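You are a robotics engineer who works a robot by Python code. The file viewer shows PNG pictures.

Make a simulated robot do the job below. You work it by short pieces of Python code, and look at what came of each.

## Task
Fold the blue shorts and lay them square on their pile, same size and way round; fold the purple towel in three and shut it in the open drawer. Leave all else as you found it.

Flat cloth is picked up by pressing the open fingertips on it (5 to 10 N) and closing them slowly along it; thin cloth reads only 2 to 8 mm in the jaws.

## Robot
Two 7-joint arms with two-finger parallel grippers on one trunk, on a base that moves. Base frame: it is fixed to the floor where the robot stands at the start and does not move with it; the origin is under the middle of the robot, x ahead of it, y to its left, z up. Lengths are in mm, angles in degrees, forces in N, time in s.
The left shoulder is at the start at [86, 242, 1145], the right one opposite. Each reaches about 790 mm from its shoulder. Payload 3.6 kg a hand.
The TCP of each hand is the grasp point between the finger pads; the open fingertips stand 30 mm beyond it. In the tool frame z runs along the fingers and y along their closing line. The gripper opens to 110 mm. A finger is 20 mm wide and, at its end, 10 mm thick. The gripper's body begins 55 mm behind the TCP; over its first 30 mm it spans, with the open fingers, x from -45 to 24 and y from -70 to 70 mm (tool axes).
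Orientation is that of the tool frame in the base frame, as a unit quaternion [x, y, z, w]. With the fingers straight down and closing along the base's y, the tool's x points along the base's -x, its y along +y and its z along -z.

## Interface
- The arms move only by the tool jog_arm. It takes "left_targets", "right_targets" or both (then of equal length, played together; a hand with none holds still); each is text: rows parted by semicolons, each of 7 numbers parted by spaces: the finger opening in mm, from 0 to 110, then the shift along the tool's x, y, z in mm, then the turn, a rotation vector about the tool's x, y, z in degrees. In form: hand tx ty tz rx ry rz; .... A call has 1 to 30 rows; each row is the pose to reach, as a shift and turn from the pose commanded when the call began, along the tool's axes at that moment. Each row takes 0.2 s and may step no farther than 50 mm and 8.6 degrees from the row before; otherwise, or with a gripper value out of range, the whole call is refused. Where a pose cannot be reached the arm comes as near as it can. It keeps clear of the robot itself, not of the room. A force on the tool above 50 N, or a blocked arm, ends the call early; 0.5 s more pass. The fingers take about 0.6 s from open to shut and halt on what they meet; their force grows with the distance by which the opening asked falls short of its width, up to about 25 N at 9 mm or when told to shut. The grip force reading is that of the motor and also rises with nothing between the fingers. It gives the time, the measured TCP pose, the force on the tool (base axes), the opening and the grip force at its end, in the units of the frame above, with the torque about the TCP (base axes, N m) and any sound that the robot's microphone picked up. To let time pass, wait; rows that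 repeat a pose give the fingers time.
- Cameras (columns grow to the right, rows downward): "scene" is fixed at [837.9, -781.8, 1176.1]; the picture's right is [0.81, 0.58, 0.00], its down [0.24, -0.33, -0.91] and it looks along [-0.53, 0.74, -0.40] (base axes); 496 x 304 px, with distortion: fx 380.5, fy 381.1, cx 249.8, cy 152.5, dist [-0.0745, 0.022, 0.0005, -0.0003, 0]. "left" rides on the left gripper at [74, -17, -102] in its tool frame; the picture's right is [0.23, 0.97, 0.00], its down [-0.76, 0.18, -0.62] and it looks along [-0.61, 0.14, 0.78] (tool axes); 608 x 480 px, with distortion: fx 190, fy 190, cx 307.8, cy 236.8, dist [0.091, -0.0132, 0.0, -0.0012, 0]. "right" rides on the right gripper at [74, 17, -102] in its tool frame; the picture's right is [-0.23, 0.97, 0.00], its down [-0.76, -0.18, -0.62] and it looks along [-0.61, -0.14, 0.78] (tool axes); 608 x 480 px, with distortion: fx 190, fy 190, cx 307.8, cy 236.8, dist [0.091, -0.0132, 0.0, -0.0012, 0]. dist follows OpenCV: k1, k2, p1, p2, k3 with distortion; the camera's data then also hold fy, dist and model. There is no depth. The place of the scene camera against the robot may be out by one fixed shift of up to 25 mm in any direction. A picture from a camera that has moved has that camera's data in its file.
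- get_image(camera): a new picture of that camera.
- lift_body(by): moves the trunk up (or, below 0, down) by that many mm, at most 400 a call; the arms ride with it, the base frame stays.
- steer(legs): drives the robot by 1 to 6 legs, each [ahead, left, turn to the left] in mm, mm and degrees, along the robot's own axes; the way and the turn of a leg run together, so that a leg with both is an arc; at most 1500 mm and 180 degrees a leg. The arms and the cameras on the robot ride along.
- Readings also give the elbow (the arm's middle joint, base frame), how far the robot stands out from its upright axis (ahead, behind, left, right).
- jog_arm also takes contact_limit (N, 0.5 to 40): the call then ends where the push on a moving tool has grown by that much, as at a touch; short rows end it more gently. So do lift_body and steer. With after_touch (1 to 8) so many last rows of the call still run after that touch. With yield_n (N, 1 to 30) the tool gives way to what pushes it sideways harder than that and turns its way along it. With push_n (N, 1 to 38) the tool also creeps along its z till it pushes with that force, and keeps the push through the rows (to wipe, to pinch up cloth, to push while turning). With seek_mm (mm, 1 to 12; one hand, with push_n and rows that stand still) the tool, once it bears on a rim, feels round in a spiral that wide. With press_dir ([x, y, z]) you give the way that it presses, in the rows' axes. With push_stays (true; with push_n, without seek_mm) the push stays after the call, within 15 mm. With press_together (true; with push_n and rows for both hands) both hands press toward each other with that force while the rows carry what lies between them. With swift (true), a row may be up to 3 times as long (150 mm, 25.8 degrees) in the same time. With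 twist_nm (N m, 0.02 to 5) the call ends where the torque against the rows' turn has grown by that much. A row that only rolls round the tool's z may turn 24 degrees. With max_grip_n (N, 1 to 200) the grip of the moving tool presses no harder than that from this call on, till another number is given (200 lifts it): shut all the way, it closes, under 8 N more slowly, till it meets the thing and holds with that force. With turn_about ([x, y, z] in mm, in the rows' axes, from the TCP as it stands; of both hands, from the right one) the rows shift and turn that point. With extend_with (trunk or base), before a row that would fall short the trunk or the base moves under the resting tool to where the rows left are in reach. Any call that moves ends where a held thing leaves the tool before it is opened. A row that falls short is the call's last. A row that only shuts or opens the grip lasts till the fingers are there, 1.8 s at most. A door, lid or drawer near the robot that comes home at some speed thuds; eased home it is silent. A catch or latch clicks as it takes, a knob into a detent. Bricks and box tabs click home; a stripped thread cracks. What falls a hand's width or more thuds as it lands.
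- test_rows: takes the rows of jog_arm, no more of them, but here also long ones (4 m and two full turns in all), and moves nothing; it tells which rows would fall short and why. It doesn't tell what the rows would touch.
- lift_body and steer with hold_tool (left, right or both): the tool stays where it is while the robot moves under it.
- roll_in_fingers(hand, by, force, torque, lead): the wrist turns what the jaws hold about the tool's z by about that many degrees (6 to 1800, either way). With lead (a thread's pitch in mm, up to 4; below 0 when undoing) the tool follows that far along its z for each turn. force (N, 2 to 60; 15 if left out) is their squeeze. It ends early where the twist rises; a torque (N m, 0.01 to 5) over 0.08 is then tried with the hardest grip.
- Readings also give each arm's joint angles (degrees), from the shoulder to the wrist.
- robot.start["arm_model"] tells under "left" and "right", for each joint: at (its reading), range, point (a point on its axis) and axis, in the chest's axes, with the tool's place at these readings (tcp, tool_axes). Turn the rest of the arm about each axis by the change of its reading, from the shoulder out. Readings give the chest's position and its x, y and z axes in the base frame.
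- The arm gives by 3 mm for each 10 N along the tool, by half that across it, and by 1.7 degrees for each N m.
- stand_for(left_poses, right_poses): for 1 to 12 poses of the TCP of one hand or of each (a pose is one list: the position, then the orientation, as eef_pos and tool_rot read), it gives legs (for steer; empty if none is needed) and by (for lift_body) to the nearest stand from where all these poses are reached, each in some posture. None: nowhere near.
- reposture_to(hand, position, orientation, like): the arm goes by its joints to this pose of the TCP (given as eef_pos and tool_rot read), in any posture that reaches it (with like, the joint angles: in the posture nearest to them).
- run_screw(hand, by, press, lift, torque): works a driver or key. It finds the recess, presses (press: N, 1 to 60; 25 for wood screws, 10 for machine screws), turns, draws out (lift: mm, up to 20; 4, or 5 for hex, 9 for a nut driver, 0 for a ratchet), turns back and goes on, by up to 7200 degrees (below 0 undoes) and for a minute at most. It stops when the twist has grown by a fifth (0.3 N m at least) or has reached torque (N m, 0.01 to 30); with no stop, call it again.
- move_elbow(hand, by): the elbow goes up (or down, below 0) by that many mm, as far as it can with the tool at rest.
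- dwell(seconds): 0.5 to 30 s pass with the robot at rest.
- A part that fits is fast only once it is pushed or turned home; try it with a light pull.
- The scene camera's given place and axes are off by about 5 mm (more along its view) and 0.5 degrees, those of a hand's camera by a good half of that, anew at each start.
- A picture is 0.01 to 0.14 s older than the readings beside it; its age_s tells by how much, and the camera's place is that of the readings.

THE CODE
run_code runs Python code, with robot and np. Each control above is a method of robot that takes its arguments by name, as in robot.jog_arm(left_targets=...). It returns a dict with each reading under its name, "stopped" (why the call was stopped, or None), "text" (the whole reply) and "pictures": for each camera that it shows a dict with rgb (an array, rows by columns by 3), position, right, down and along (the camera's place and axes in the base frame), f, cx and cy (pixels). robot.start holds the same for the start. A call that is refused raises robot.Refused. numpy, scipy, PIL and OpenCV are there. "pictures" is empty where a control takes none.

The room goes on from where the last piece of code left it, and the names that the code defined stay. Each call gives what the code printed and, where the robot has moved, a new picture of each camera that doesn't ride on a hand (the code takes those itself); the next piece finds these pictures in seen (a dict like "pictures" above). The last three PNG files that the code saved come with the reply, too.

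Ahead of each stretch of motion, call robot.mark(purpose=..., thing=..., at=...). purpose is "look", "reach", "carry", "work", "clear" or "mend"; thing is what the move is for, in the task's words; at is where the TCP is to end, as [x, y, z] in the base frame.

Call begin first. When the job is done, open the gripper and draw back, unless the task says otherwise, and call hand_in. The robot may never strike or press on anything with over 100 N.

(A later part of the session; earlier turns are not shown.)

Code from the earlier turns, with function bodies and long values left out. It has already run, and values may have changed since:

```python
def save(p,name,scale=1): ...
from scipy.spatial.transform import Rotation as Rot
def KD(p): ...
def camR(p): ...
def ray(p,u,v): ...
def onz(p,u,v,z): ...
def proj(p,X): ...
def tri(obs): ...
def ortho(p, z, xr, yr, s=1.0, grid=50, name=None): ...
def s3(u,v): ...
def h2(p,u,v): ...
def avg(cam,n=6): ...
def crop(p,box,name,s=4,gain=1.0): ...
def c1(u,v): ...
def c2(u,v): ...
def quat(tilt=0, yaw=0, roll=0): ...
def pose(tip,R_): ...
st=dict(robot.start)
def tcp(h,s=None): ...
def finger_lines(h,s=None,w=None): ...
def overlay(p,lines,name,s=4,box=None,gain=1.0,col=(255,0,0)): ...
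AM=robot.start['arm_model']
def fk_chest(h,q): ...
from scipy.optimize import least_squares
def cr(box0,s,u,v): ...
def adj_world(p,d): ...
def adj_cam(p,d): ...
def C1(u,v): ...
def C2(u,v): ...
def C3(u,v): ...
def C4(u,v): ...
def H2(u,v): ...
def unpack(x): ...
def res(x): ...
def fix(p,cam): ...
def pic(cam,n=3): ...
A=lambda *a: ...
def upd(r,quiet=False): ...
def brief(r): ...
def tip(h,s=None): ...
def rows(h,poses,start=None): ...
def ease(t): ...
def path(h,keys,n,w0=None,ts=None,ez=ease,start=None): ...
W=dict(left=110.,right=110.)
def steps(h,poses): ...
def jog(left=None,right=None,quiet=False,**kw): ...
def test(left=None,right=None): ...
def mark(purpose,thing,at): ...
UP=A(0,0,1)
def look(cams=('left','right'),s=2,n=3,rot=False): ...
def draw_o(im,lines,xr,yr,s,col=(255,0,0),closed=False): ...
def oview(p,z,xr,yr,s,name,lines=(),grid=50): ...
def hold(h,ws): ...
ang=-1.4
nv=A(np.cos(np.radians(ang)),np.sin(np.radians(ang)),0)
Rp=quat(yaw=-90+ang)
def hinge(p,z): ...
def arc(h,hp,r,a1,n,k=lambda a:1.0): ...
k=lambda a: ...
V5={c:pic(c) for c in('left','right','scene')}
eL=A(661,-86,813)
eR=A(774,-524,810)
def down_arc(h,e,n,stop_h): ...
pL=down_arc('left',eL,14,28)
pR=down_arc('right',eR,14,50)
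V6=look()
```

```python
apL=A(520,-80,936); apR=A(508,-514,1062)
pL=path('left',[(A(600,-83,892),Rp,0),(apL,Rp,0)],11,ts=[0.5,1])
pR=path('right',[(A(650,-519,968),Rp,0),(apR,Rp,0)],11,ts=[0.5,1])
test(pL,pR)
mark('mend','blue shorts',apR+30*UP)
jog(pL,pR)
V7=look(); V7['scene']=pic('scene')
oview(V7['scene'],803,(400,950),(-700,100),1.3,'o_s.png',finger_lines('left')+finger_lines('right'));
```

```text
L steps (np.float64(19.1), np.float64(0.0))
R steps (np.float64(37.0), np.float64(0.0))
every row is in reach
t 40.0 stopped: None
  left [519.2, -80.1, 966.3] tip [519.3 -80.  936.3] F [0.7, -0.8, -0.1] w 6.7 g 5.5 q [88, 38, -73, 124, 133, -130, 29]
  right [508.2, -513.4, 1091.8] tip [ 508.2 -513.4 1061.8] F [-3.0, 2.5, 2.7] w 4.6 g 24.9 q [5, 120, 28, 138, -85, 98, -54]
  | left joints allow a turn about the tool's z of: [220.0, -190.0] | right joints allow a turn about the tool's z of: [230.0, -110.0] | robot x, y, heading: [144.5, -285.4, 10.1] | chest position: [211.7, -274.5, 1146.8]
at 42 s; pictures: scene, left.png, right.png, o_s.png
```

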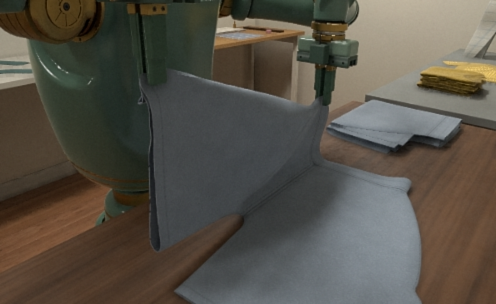

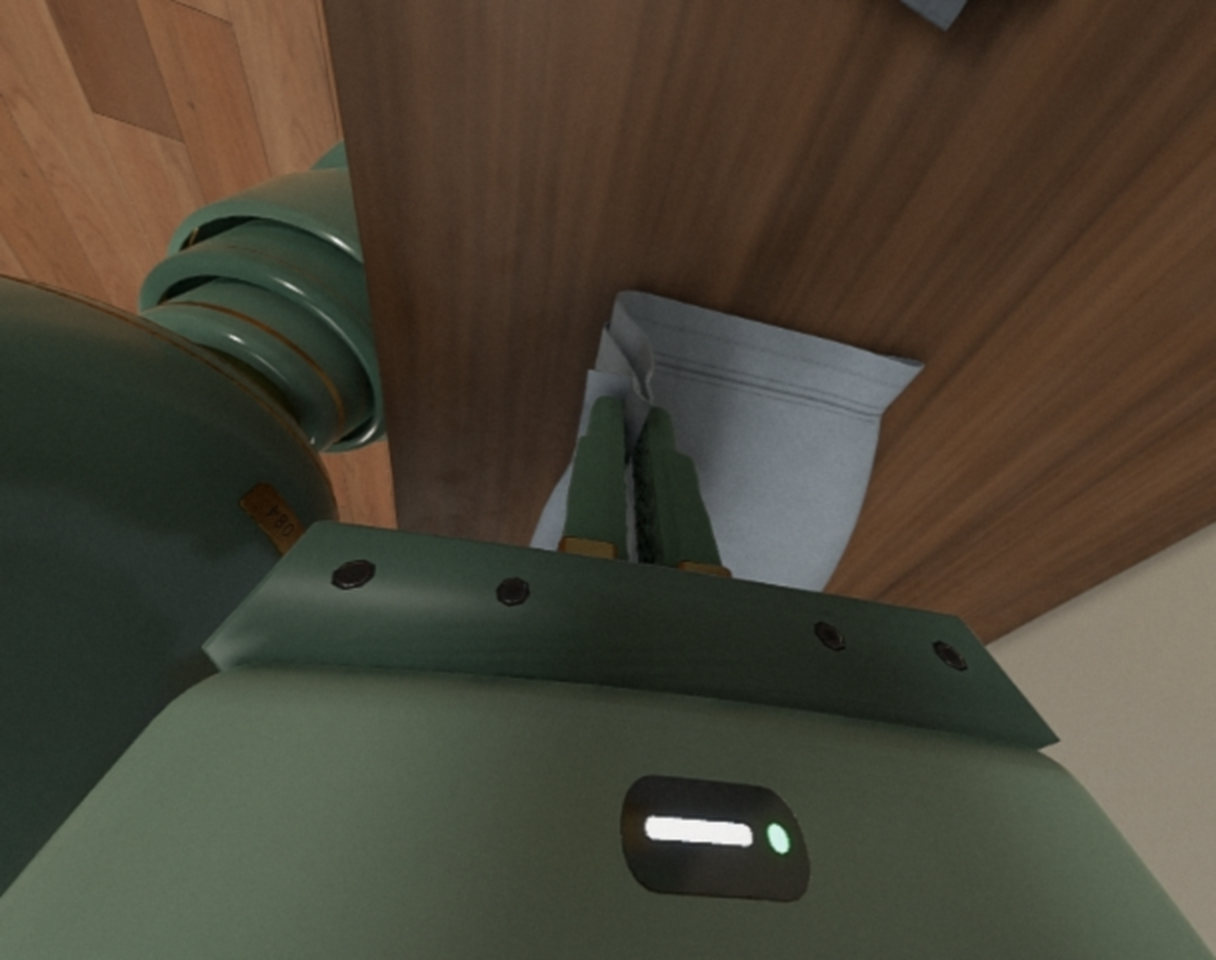

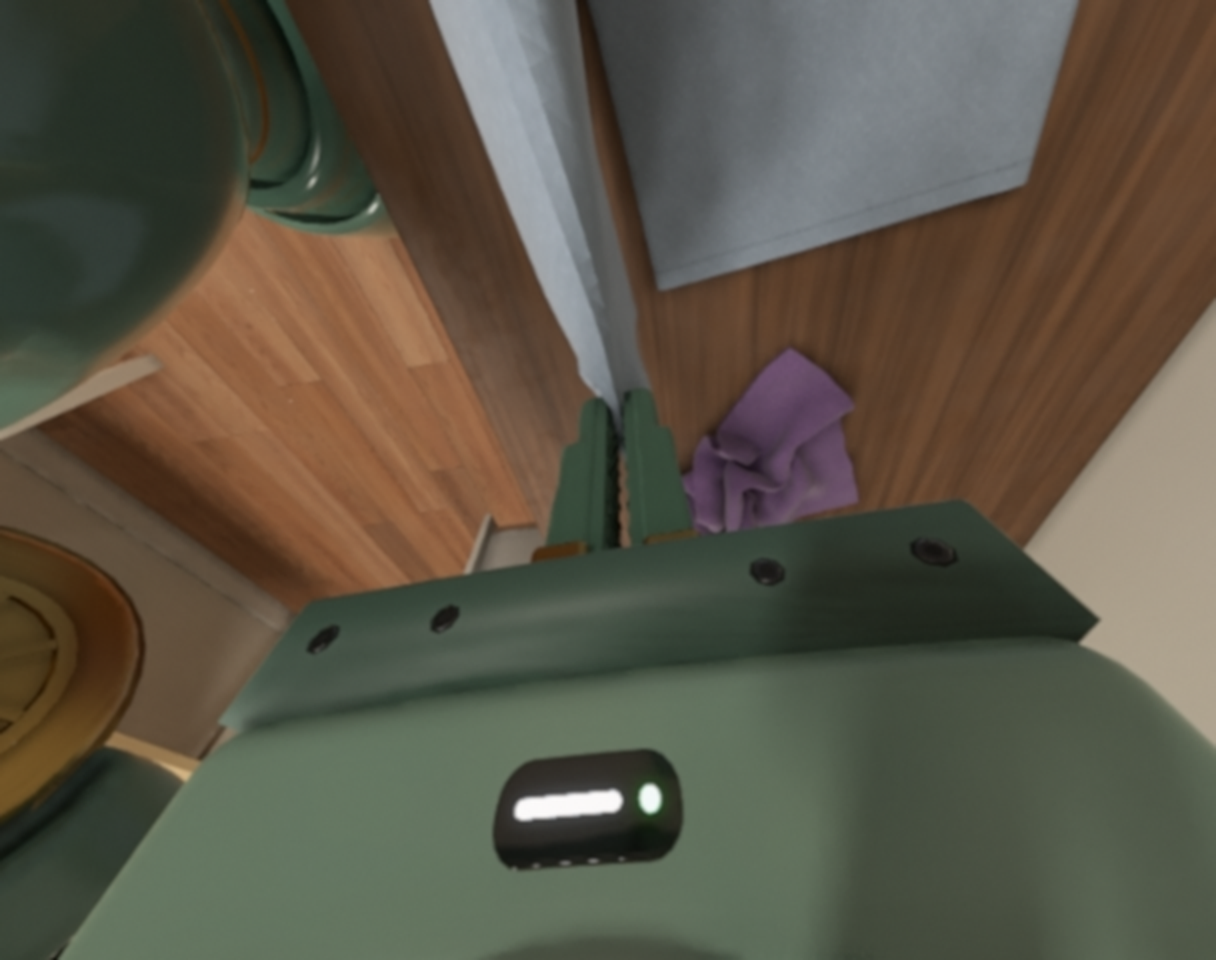

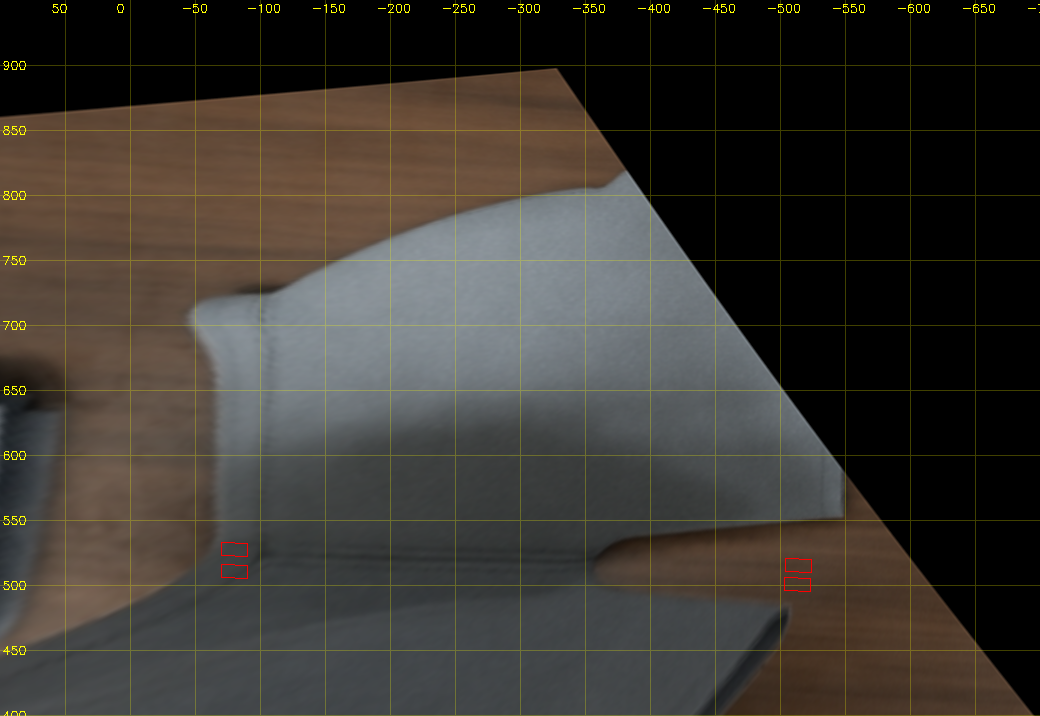

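```python
pL=path('left',[(A(536,-81,917),Rp,0),(A(592,-83,868),Rp,0),(A(656,-85,820),Rp,0)],14,ts=[0.14,0.55,1])
pR=path('right',[(A(541,-517,1027),Rp,0),(A(645,-523,932),Rp,0),(A(764,-527,821),Rp,0)],14,ts=[0.14,0.55,1])
test(pL,pR)
mark('work','blue shorts',pR[-1][0]+30*UP)
jog(pL,pR)
V8=look(); V8['scene']=pic('scene')
oview(V8['scene'],806,(400,950),(-700,100),1.3,'o_s.png',finger_lines('left')+finger_lines('right'));
```

```text
L steps (np.float64(16.1), np.float64(0.1))
R steps (np.float64(31.3), np.float64(0.0))
every row is in reach
t 45.8 stopped: None
  left [655.7, -86.2, 849.7] tip [655.7 -86.3 819.7] F [0.1, -0.4, 0.6] w 6.9 g 5.7 q [70, 20, -64, 85, 104, -125, -3]
  right [763.0, -526.3, 851.2] tip [ 763.  -526.3  821.2] F [-4.2, 2.5, 4.0] w 4.6 g 24.7 q [-62, 141, 37, 79, -81, 64, -71]
  | left joints allow a turn about the tool's z of: [180.0, -180.0] | right joints allow a turn about the tool's z of: [240.0, -100.0] | robot x, y, heading: [144.5, -285.4, 10.1] | chest position: [211.3, -274.6, 1147.4]
at 46 s; pictures: scene, left.png, right.png, o_s.png
```

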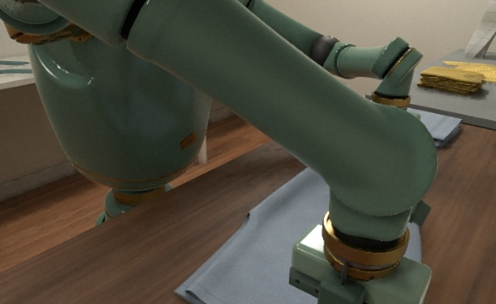

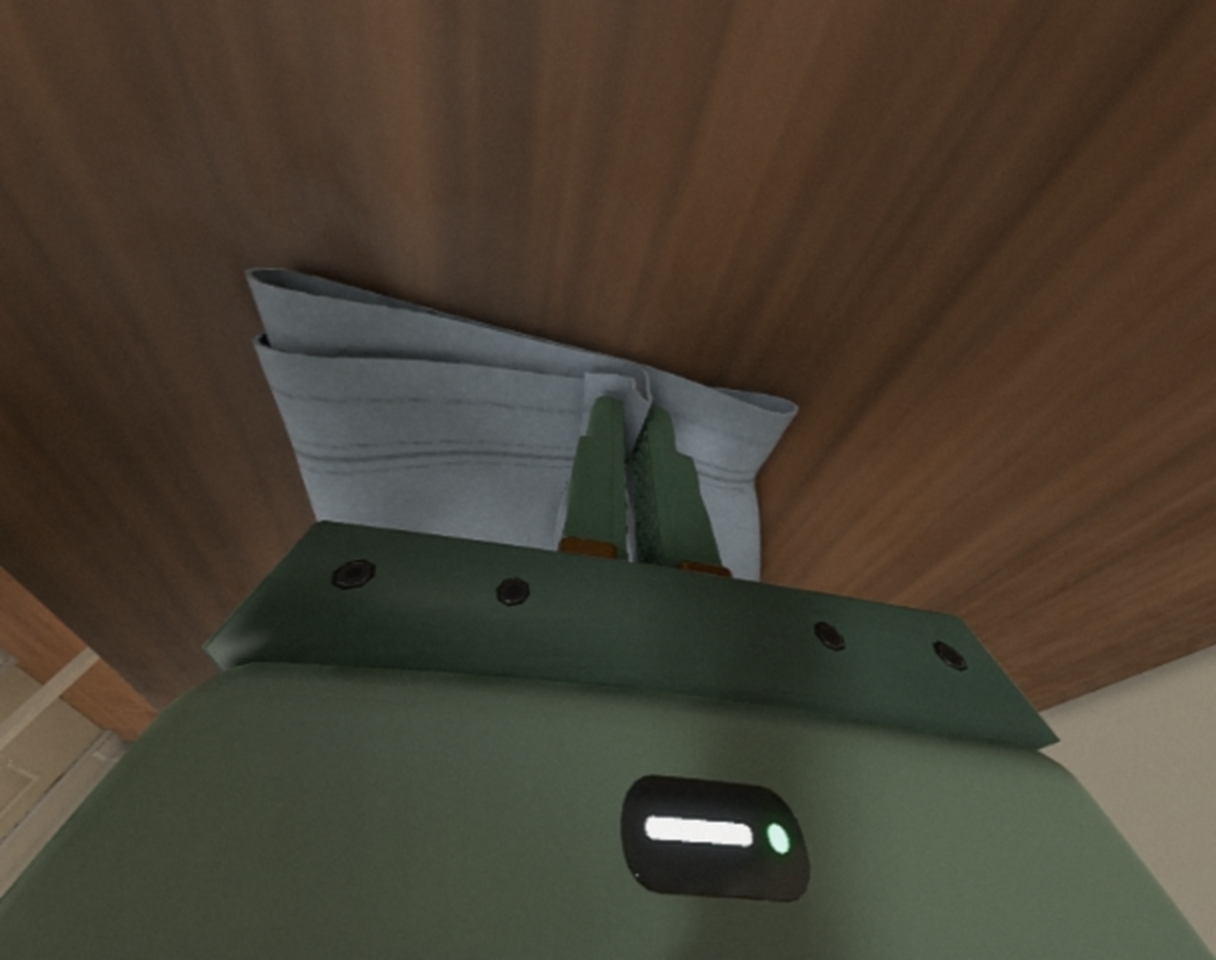

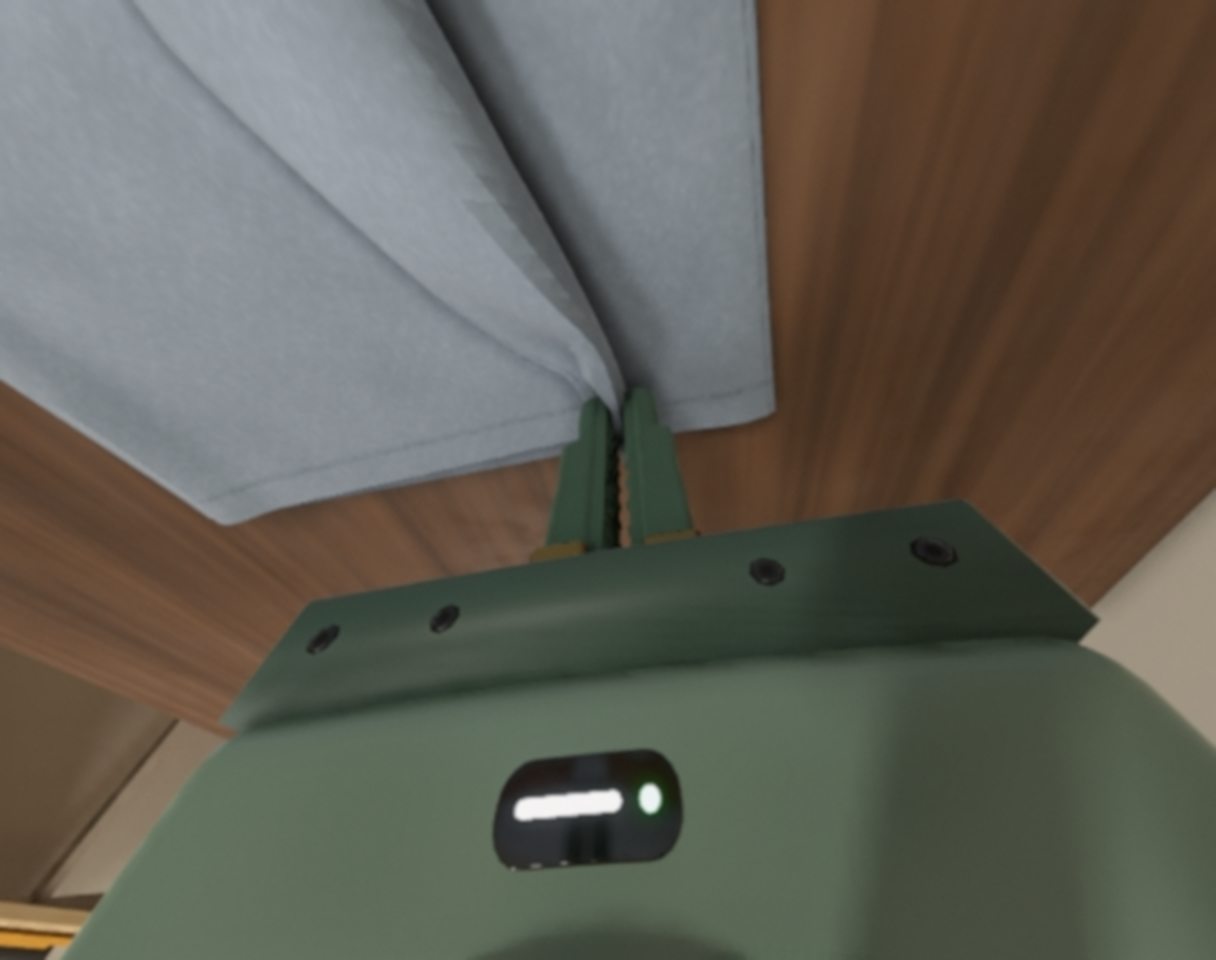

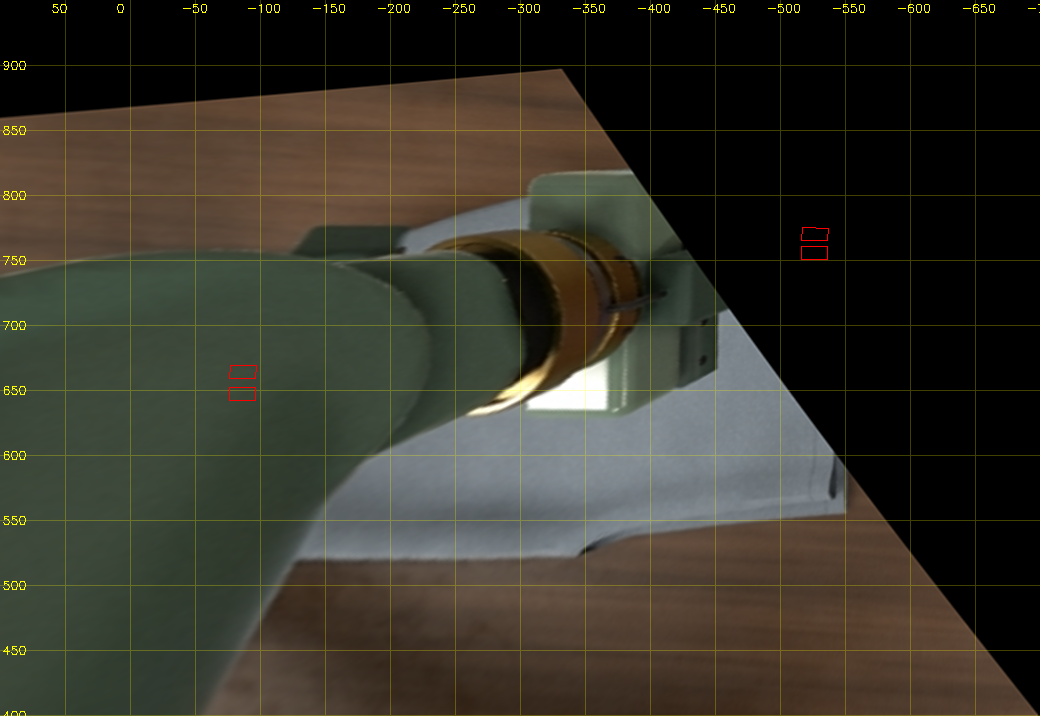

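```python
aL,aR=tip('left'),tip('right')
pL=path('left',[(aL+22*nv-2*UP,Rp,45),(aL+88*nv-3*UP,Rp,45)],10,ts=[0.35,1],ez=lambda t:t)
pR=path('right',[(aR+22*nv-4*UP,Rp,45),(aR+88*nv-7*UP,quat(6,0,-90+ang),45)],10,ts=[0.35,1],ez=lambda t:t)
test(pL,pR)
mark('work','blue shorts',pR[-1][0]+30*UP)
jog(pL,pR)
V9=look(); V9['scene']=pic('scene')
```

```text
L steps (np.float64(12.3), np.float64(0.1))
R steps (np.float64(11.8), np.float64(0.9))
right hand would fall short: row 7, 8, 9, 10 (row 7: joint 1, 2 at its end (1 is at the shoulder); short by 5.0 mm and 0.0 degrees; another posture of the arm reaches the last pose; with extend_with the robot looks for a place from which the rows are in reach)
t 47.6 stopped: None
  left [709.1, -87.5, 847.9] tip [709.  -87.5 817.9] F [0.2, 0.8, 0.2] w 44.8 g 0.2 q [74, 12, -61, 66, 98, -121, -15]
  right [810.2, -529.3, 845.0] tip [ 811.7 -529.2  815. ] F [-3.7, 1.1, 3.7] w 44.6 g 0.1 q [-67, 146, 38, 65, -75, 63, -79]
  | right hand out of reach, approached as far as the arm can: row 7 (row 7: joint 1, 2 at its end (1 is at the shoulder); short by 5.0 mm and 0.0 degrees) | left joints allow a turn about the tool's z of: [150.0, -190.0] | right joints allow a turn about the tool's z of: [250.0, -90.0] | robot x, y, heading: [144.5, -285.4, 10.1] | chest position: [211.4, -274.7, 1147.4]
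at 48 s; pictures: scene, left.png, right.png
```

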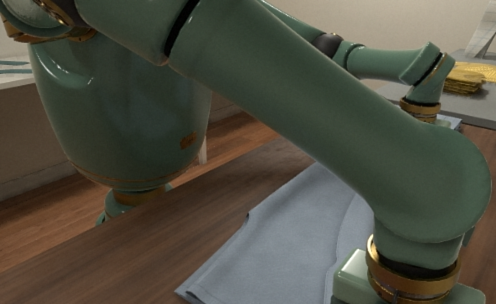

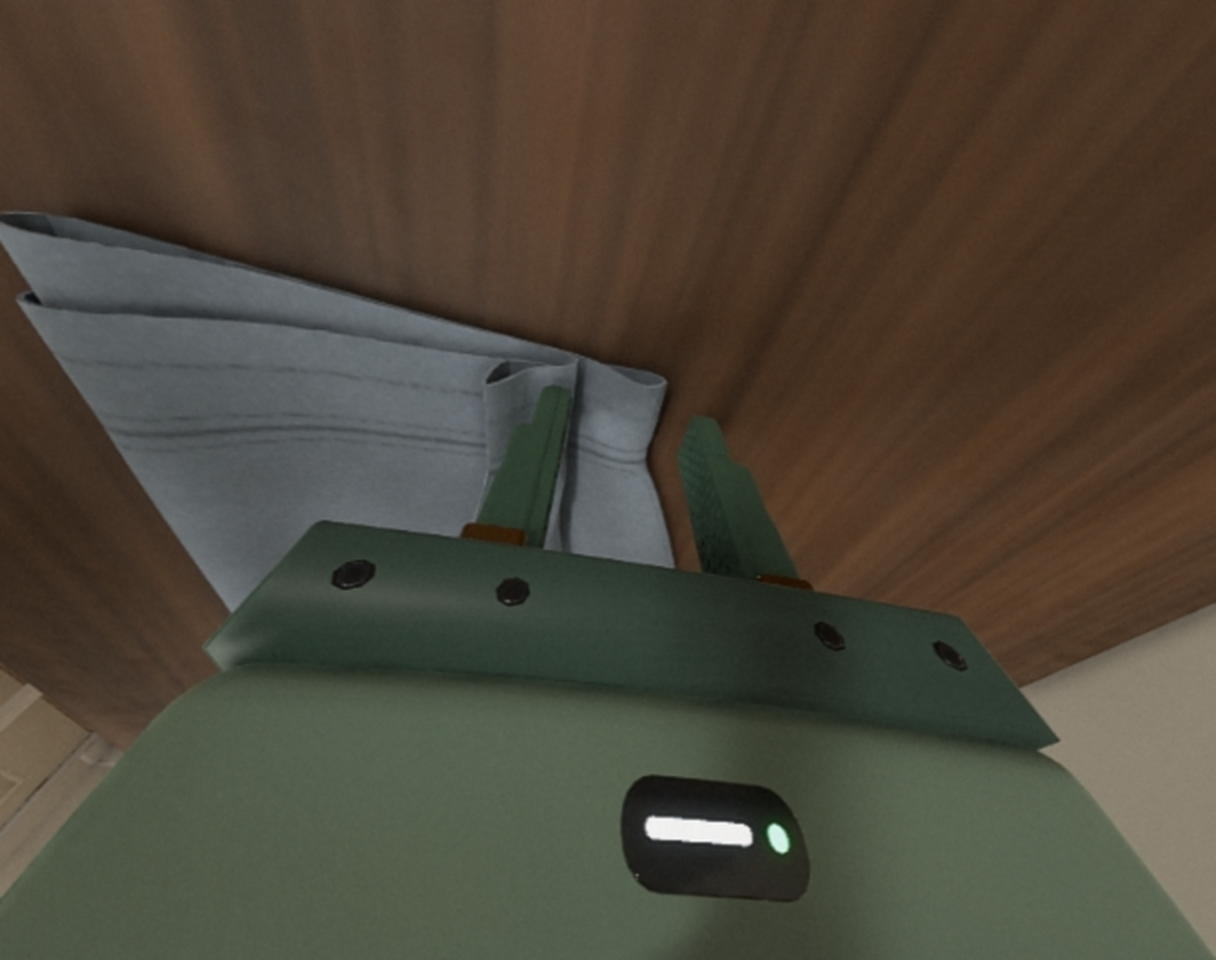

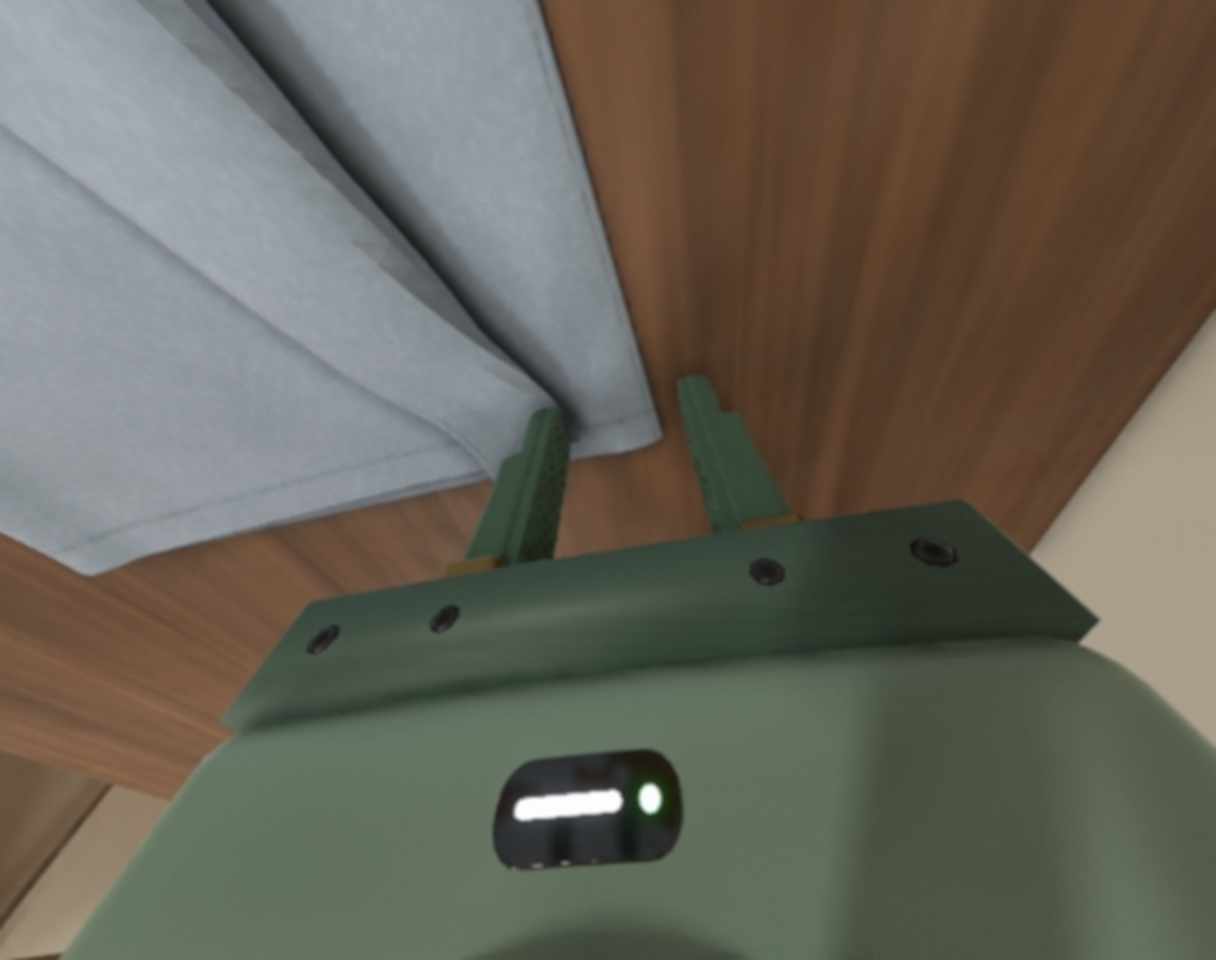

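```python
oview(V9['scene'],812,(450,900),(-600,0),1.8,'o_s.png',finger_lines('left')+finger_lines('right'))
oview(V9['right'],810,(500,900),(-600,-400),2.2,'o_r.png',finger_lines('right'))
oview(V9['left'],812,(450,850),(-300,0),2.2,'o_l.png',finger_lines('left'));
```

```text
at 48 s; pictures: o_s.png, o_r.png, o_l.png
```

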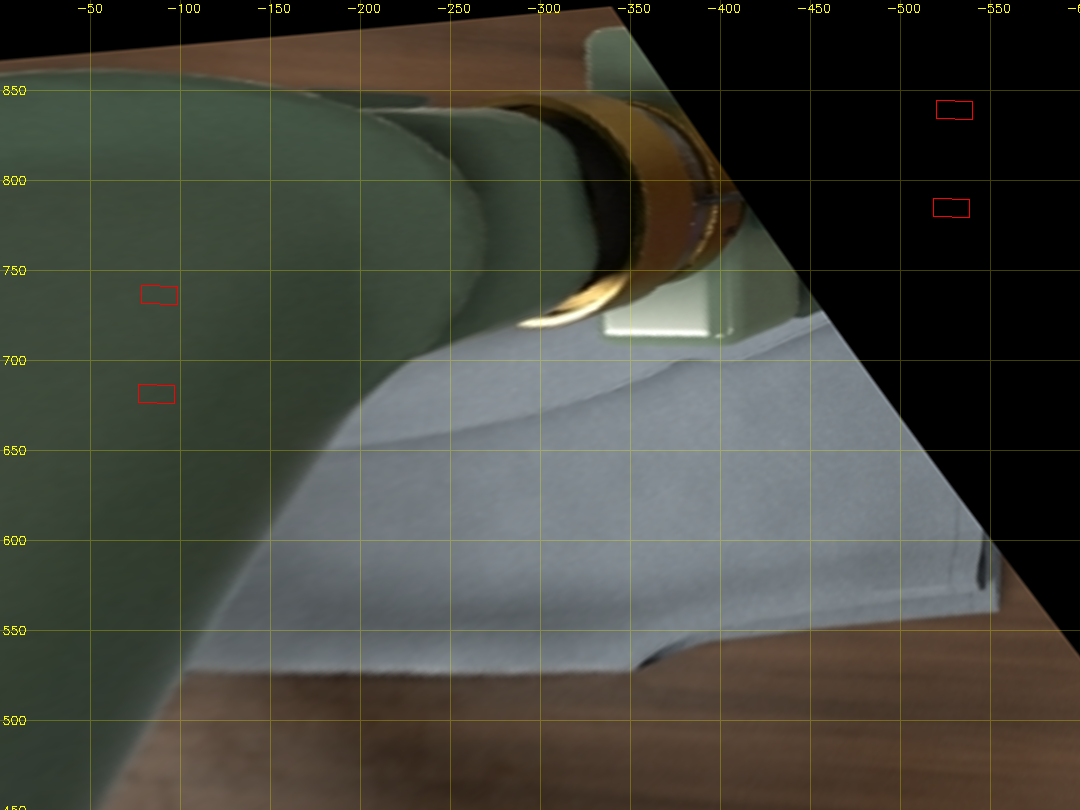

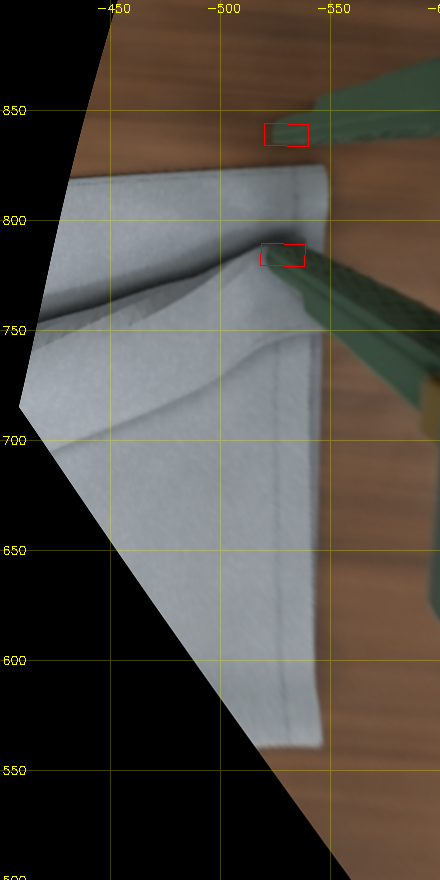

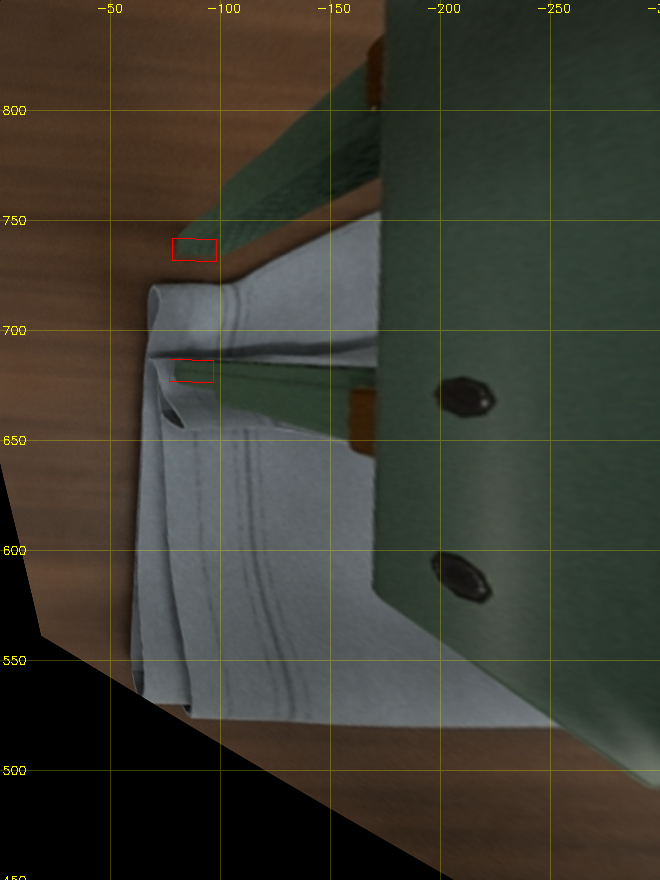

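```python
def ok(r): return 'every row is in reach' in r['text'] and 'fall short' not in r['text']
def go(left=None,right=None,**kw):
    r=test(left,right)
    if not ok(r): raise RuntimeError('not in reach')
    return jog(left,right,**kw)
aL,aR=tip('left'),tip('right'); W['left']=W['right']=45
RL=quat(12,0,-90+ang); RR=quat(18,0,-90+ang)
pL=path('left',[(aL+38*nv,RL,14),(aL+52*nv+8*UP,RL,14),(aL+45*nv+60*UP,RL,14)],11,ts=[0.55,0.72,1],ez=lambda t:t)
pR=path('right',[(aR+38*nv,RR,14),(aR+52*nv+8*UP,RR,14),(aR+45*nv+60*UP,RR,14)],11,ts=[0.55,0.72,1],ez=lambda t:t)
mark('work','blue shorts',pR[-1][0]+30*UP)
go(pL,pR)
V10=look(); V10['scene']=pic('scene')
```

```text
L steps (np.float64(23.2), np.float64(2.0))
R steps (np.float64(23.2), np.float64(2.5))
every row is in reach
t 50.3 stopped: None
  left [747.8, -88.7, 906.4] tip [754.2 -88.5 877.1] F [0.4, 0.8, 0.0] w 14.6 g 0.1 q [77, 12, -59, 70, 90, -116, -17]
  right [848.1, -529.8, 904.0] tip [ 857.3 -529.9  875.5] F [-4.7, 0.6, 4.0] w 14.4 g 0.0 q [-57, 145, 34, 72, -81, 51, -66]
  | left joints allow a turn about the tool's z of: [150.0, -190.0] | right joints allow a turn about the tool's z of: [240.0, -100.0] | robot x, y, heading: [144.4, -285.4, 10.1] | chest position: [211.6, -274.6, 1147.4]
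at 50 s; pictures: scene, left.png, right.png
```

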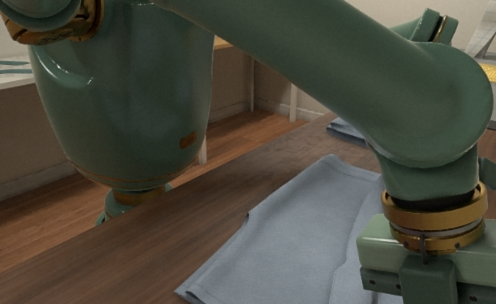

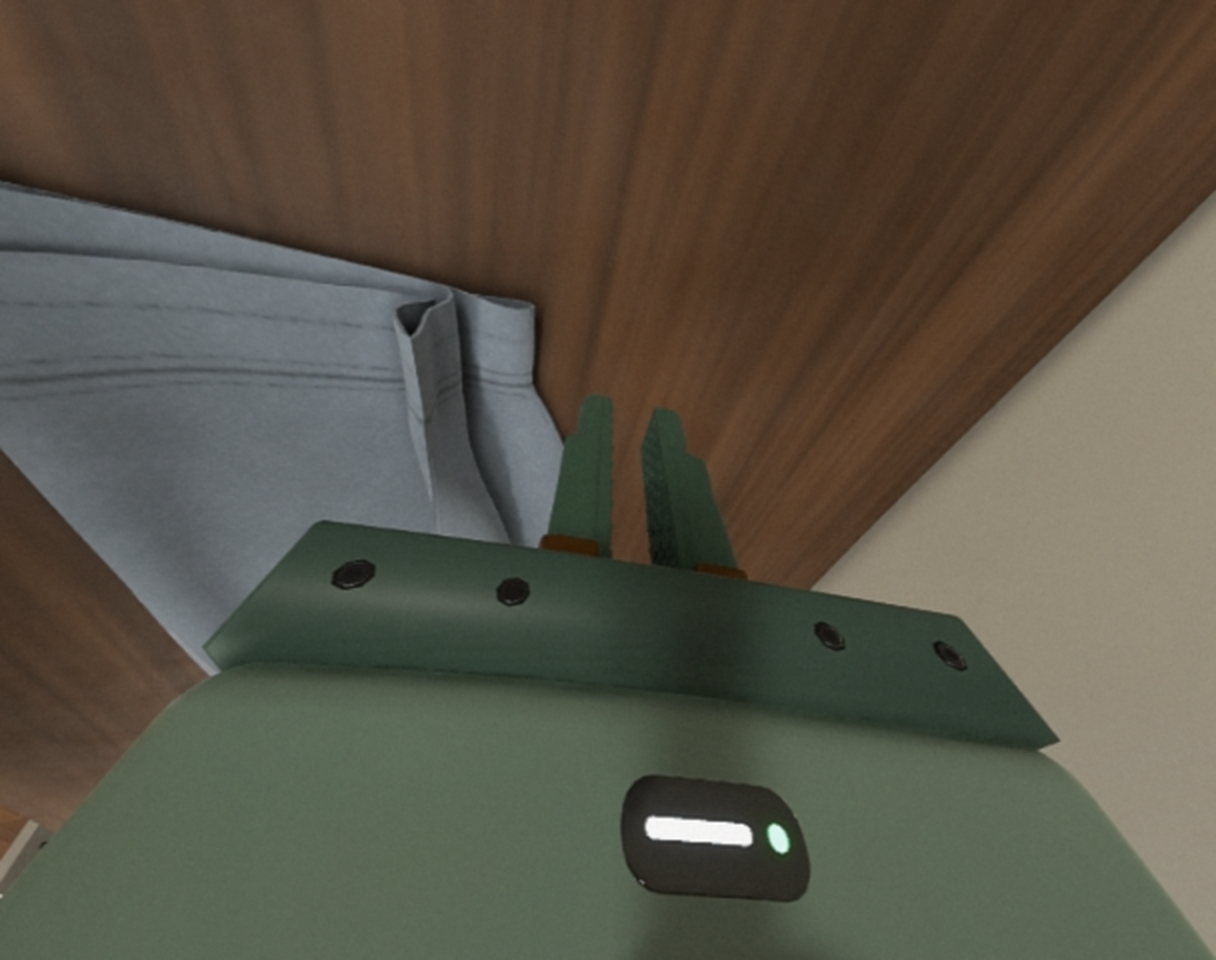

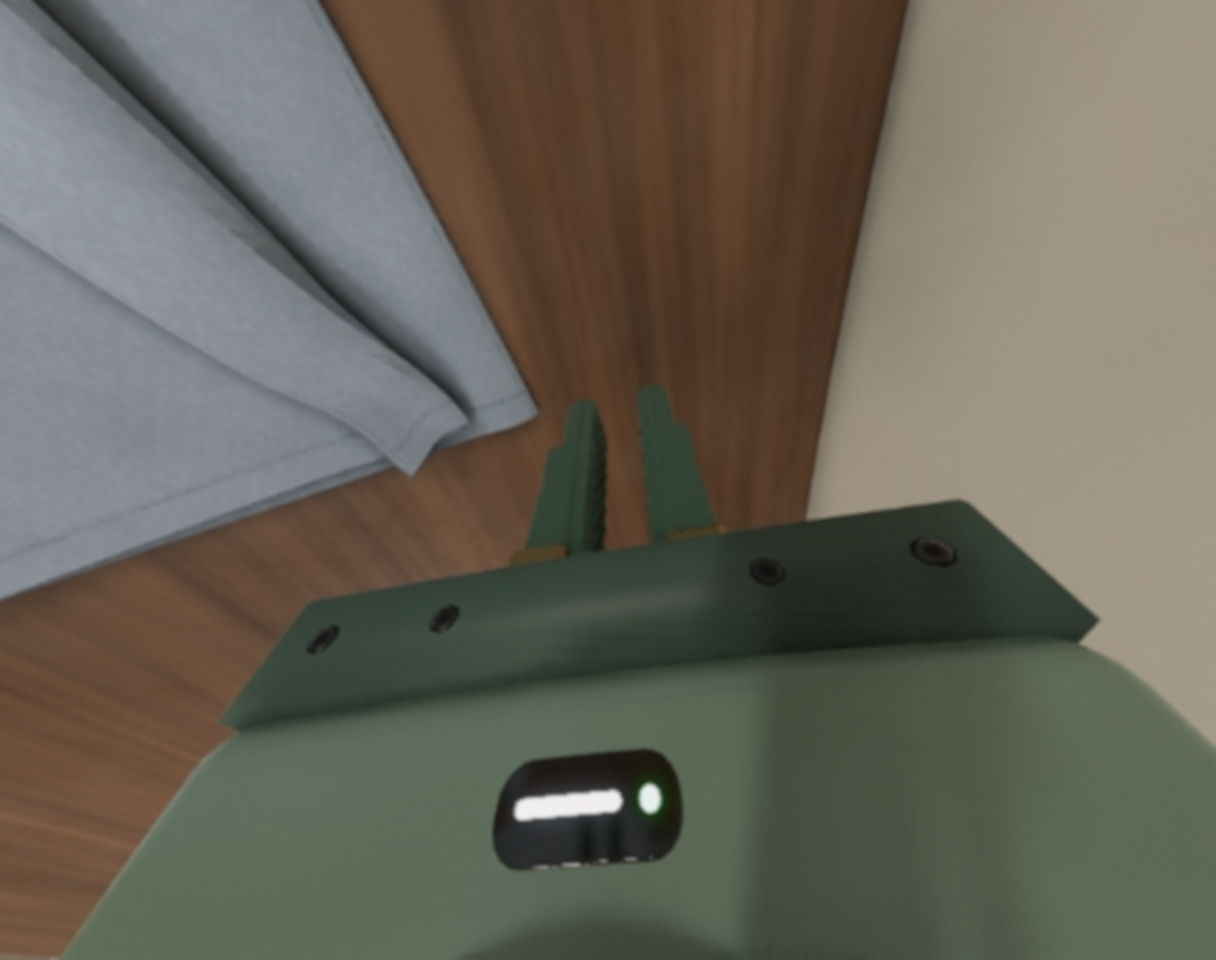

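```python
oview(V10['scene'],812,(450,900),(-600,0),1.8,'o_s.png')
oview(V10['right'],812,(500,900),(-600,-300),2.2,'o_r.png')
def chest(s=None):
    s=s or st; return np.array(s['chest position'],float), np.array(s['chest axes'],float).T
def fk(h,q,ch=None):
    c,C=ch or chest(); p,Rm,pts=fk_chest(h,q); return c+C@p, C@Rm, [c+C@x for x in pts]
def ik(h,t,R_,q0,ch=None,reg=0.0):
    rg=np.array(AM[h]['range']); p=np.asarray(t)-R_.apply([0,0,30]); q0=np.clip(q0,rg[:,0]+1.1,rg[:,1]-1.1)
    def f(q):
        P,M,_=fk(h,q,ch); return np.r_[P-p,200*Rot.from_matrix(M@R_.as_matrix().T).as_rotvec(),reg*(q-q0)]
    s=least_squares(f,q0,bounds=(rg[:,0]+1,rg[:,1]-1),max_nfev=60); return s.x,np.linalg.norm(s.fun[:6])
def iks(h,t,R_,n=40,ch=None,seed=0):
    rg=np.array(AM[h]['range']); rs=np.random.RandomState(seed); out=[]
    for i in range(n):
        q,e=ik(h,t,R_,rs.uniform(rg[:,0],rg[:,1]),ch,0.002)
        if e<1.5: out.append((np.min(np.minimum(q-rg[:,0],rg[:,1]-q)),q,fk(h,q,ch)[2][3]))
    out.sort(key=lambda o:-o[0]); return out
for nm,t,R_ in [('stroke',A(690,-400,860),quat(0,-90)),('stroke180',A(690,-400,860),quat(0,90)),('pinch',A(760,-345,810),quat(0,180))]:
    print(nm)
    for m,q,e in iks('right',t,R_)[:12]: print('  ',round(m),q.round().astype(int),e.round())
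print(st['right_elbow'],st['left_elbow'])
```

```text
stroke
   44 [ 102   42 -103   99 -119   93  -51] [ 554. -648. 1142.]
   40 [ 104   41 -107   99 -116   90  -49] [ 555. -646. 1152.]
   36 [  93   43  -92   99 -128  102  -55] [ 550. -652. 1112.]
   34 [ 109   40 -113   99 -111   85  -47] [ 556. -640. 1170.]
   33 [  91   43  -88   99 -131  104  -56] [ 549. -652. 1103.]
   26 [  84   42  -79   99 -138  111  -61] [ 545. -651. 1079.]
   24 [  83   42  -78   99 -140  113  -62] [ 544. -650. 1074.]
   11 [ 124   31 -136   99  -90   65  -44] [ 557. -605. 1235.]
   8 [  72   39  -62   99 -156  127  -73] [ 535. -640. 1031.]
   5 [ 127   28 -142   99  -83   60  -45] [ 556. -591. 1251.]
   3 [  69   38  -58   99 -161  131  -76] [ 532. -636. 1021.]
   1 [  68   37  -56   99 -163  133  -78] [ 531. -633. 1016.]
stroke180
   45 [ 100   42 -101   99  116  -95    6] [ 553. -649. 1136.]
   34 [ 109   40 -113   99 -111   85  133] [ 556. -640. 1170.]
   34 [  70   38  -59   99  115 -130   19] [ 533. -636. 1023.]
   32 [  69   37  -57   99  115 -132   20] [ 532. -634. 1019.]
   32 [  69   37  -57   99  115 -132   20] [ 531. -634. 1018.]
   27 [ 113   38 -120   99 -105   80  134] [ 557. -634. 1187.]
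   25 [  83   42  -78   99 -139  113  119] [ 545. -650. 1076.]
   15 [  77   40  -68   99 -149  121  113] [ 539. -645. 1050.]
   13 [ 123   33 -134   99  125  -67   -7] [ 558. -610. 1228.]
   11 [ 124   32 -136   99  126  -66   -8] [ 557. -607. 1233.]
   7 [  58   29  -40   99  121 -157   32] [ 516. -602.  969.]
   6 [  58   29  -39   99  122 -158   33] [ 515. -601.  967.]
pinch
   48 [ 88  25 -90  70 111 -97 -95] [ 575. -562. 1080.]
   46 [  75   23  -67   70  102 -114  -91] [ 561. -555. 1027.]
   45 [  74   22  -65   70  101 -115  -91] [ 559. -553. 1023.]
   45 [  74   22  -65   70  101 -116  -90] [ 559. -553. 1022.]
   45 [  95   25 -102   70 -116   89   30] [ 580. -559. 1106.]
   40 [  68   19  -53   70   96 -124  -89] [ 549. -540.  998.]
   36 [  88   25  -90   70 -128   97   26] [ 575. -562. 1079.]
   35 [  65   17  -46   70   93 -129  -89] [ 542. -530.  985.]
   31 [  85   25  -85   70 -133  101   24] [ 573. -562. 1068.]
   27 [ 104   21 -120   70  -97   76   33] [ 585. -543. 1148.]
   14 [ 54  -9  -1  70 111 150 -47] [ 494. -418.  941.]
   13 [ 111   16 -134   70  -80   66   33] [ 585. -521. 1178.]
[553.2, -628.1, 1220.9] [466.2, 60.2, 1035.9]
at 50 s; pictures: o_s.png, o_r.png
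```

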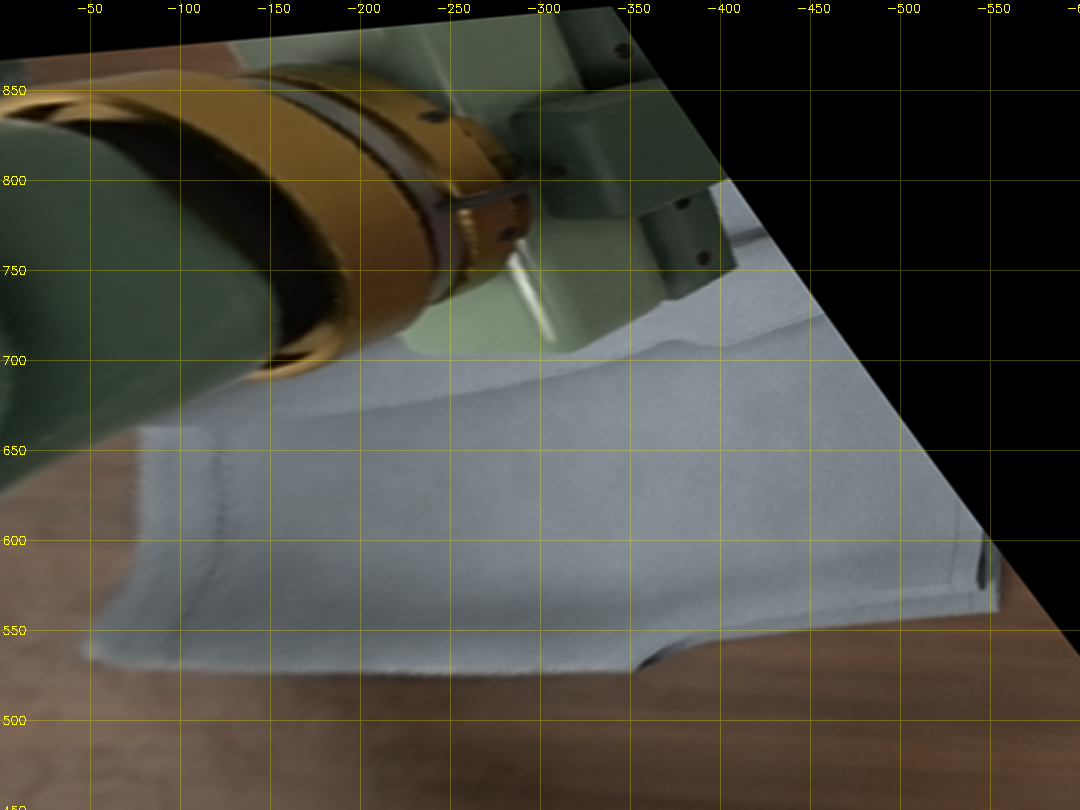

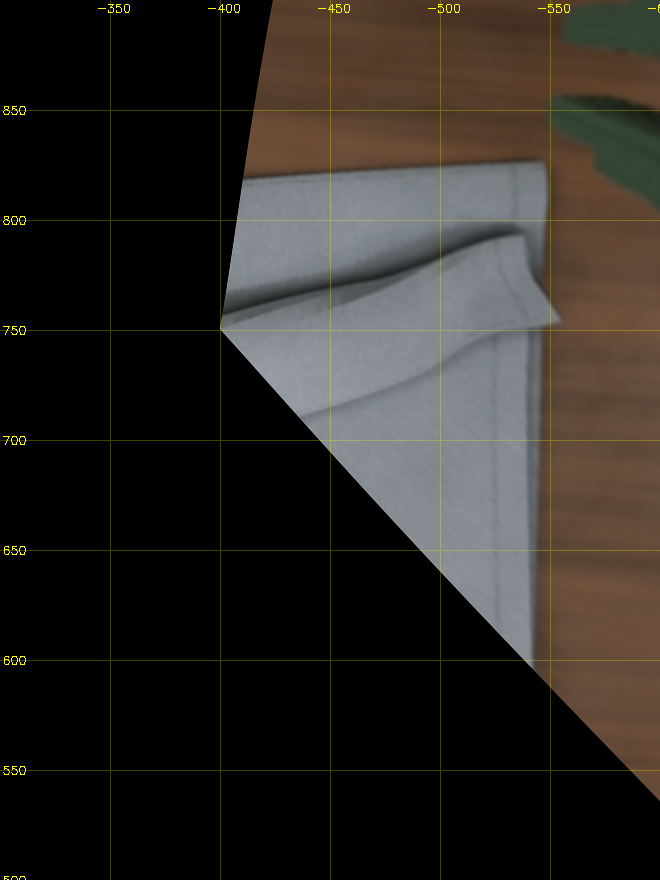

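```python
qn=np.array(st['right_joint angles'])
def swing(h,qa,qb):
    for s in np.linspace(0,1,9):
        P,M,pts=fk(h,qa+(qb-qa)*s); print(round(s,2),'tip',(P+30*M[:,2]).round(),'z',M[:,2].round(2),'elbow',pts[3].round())
qb,e=ik('right',A(670,-400,900),quat(0,-91),A(100,42,-103,99,-119,93,-51),reg=0.01); print(qb,e)
swing('right',qn,qb)
qa,e=ik('right',A(700,-520,950),quat(0,-91),qn,reg=0.01); print(qa,e)
swing('right',qa,qb)
```

```text
[ 105.94395496   44.11954223 -101.2877617   104.98053526 -118.21855749
   98.07549213  -48.36989193] 0.00031702328170367513
0.0 tip [ 858. -530.  877.] z [ 0.31 -0.   -0.95] elbow [ 553. -628. 1220.]
0.12 tip [ 830. -710.  959.] z [ 0.34 -0.19 -0.92] elbow [ 489. -699. 1269.]
0.25 tip [ 751. -825.  970.] z [ 0.27 -0.22 -0.94] elbow [ 416. -759. 1268.]
0.38 tip [ 679. -850.  917.] z [ 0.19 -0.1  -0.98] elbow [ 364. -798. 1223.]
0.5 tip [ 650. -789.  846.] z [ 0.12  0.11 -0.99] elbow [ 350. -812. 1157.]
0.62 tip [ 656. -672.  807.] z [ 0.03  0.29 -0.96] elbow [ 379. -800. 1099.]
0.75 tip [ 668. -545.  815.] z [-0.07  0.34 -0.94] elbow [ 438. -766. 1074.]
0.88 tip [ 670. -447.  852.] z [-0.11  0.24 -0.97] elbow [ 503. -716. 1096.]
1.0 tip [ 670. -400.  900.] z [-0.  0. -1.] elbow [ 548. -659. 1161.]
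[-33.14192812 137.81272519  26.68152162 100.8509846  -78.45503777
  70.99283221 -67.0055979 ] 0.0013592949654649088
0.0 tip [ 700. -520.  950.] z [-0.  0. -1.] elbow [ 491. -673. 1299.]
0.12 tip [ 692. -636.  978.] z [ 0.07 -0.01 -1.  ] elbow [ 425. -734. 1300.]
0.25 tip [ 660. -702.  964.] z [ 0.08  0.06 -0.99] elbow [ 372. -781. 1264.]
0.38 tip [ 634. -707.  921.] z [ 0.06  0.19 -0.98] elbow [ 346. -807. 1205.]
0.5 tip [ 629. -659.  876.] z [ 0.01  0.32 -0.95] elbow [ 355. -812. 1143.]
0.62 tip [ 637. -579.  853.] z [-0.06  0.39 -0.92] elbow [ 394. -794. 1097.]
0.75 tip [ 646. -496.  853.] z [-0.13  0.37 -0.92] elbow [ 451. -759. 1082.]
0.88 tip [ 655. -431.  871.] z [-0.12  0.23 -0.97] elbow [ 508. -712. 1105.]
1.0 tip [ 670. -400.  900.] z [-0.  0. -1.] elbow [ 548. -659. 1161.]
at 50 s; pictures: none, as the robot has not moved
```

```python
pL=path('left',[(A(645,-195,865),Rp,0)],8)
pR=path('right',[(A(700,-520,1000),Rp,0)],8)
mark('mend','blue shorts',A(645,-195,895))
go(pL,pR)
mark('mend','blue shorts',A(675,-400,960))
r=robot.reposture_to(hand='right',position=[675,-400,960],orientation=list(Rp.as_quat()),like=[104,44,-101,105,-118,98,-48]); upd(r)
V11=look(); V11['scene']=pic('scene')
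oview(V11['scene'],812,(450,900),(-600,0),1.8,'o_s.png',finger_lines('left')+finger_lines('right'));
```

```text
L steps (np.float64(22.9), np.float64(1.9))
R steps (np.float64(30.1), np.float64(2.8))
every row is in reach
t 52.3 stopped: None
  left [644.6, -195.1, 896.5] tip [ 644.7 -195.1  866.5] F [0.1, 1.0, -0.3] w 0.0 g 19.1 q [78, 8, -69, 83, 112, -130, 14]
  right [699.1, -520.5, 1030.1] tip [ 699.2 -520.4 1000.1] F [-3.3, 1.4, 3.8] w 0.0 g 17.7 q [-29, 136, 31, 100, -81, 81, -71]
  | left joints allow a turn about the tool's z of: [200.0, -200.0] | right joints allow a turn about the tool's z of: [240.0, -100.0] | robot x, y, heading: [144.5, -285.4, 10.1] | chest position: [211.5, -274.7, 1146.9]
t 56.7 stopped: None
  left [644.7, -194.4, 895.7] tip [ 644.7 -194.4  865.7] F [0.8, 0.8, -0.3] w 0.0 g 19.6 q [78, 8, -69, 83, 111, -130, 14]
  right [675.1, -399.1, 960.4] tip [ 675.1 -399.2  930.4] F [-3.6, 1.5, 3.7] w 0.0 g 17.6 q [109, 44, -100, 104, -117, 102, -51]
  | robot x, y, heading: [144.5, -285.4, 10.1] | chest position: [211.8, -274.6, 1147.0]
at 57 s; pictures: scene, left.png, right.png, o_s.png
```

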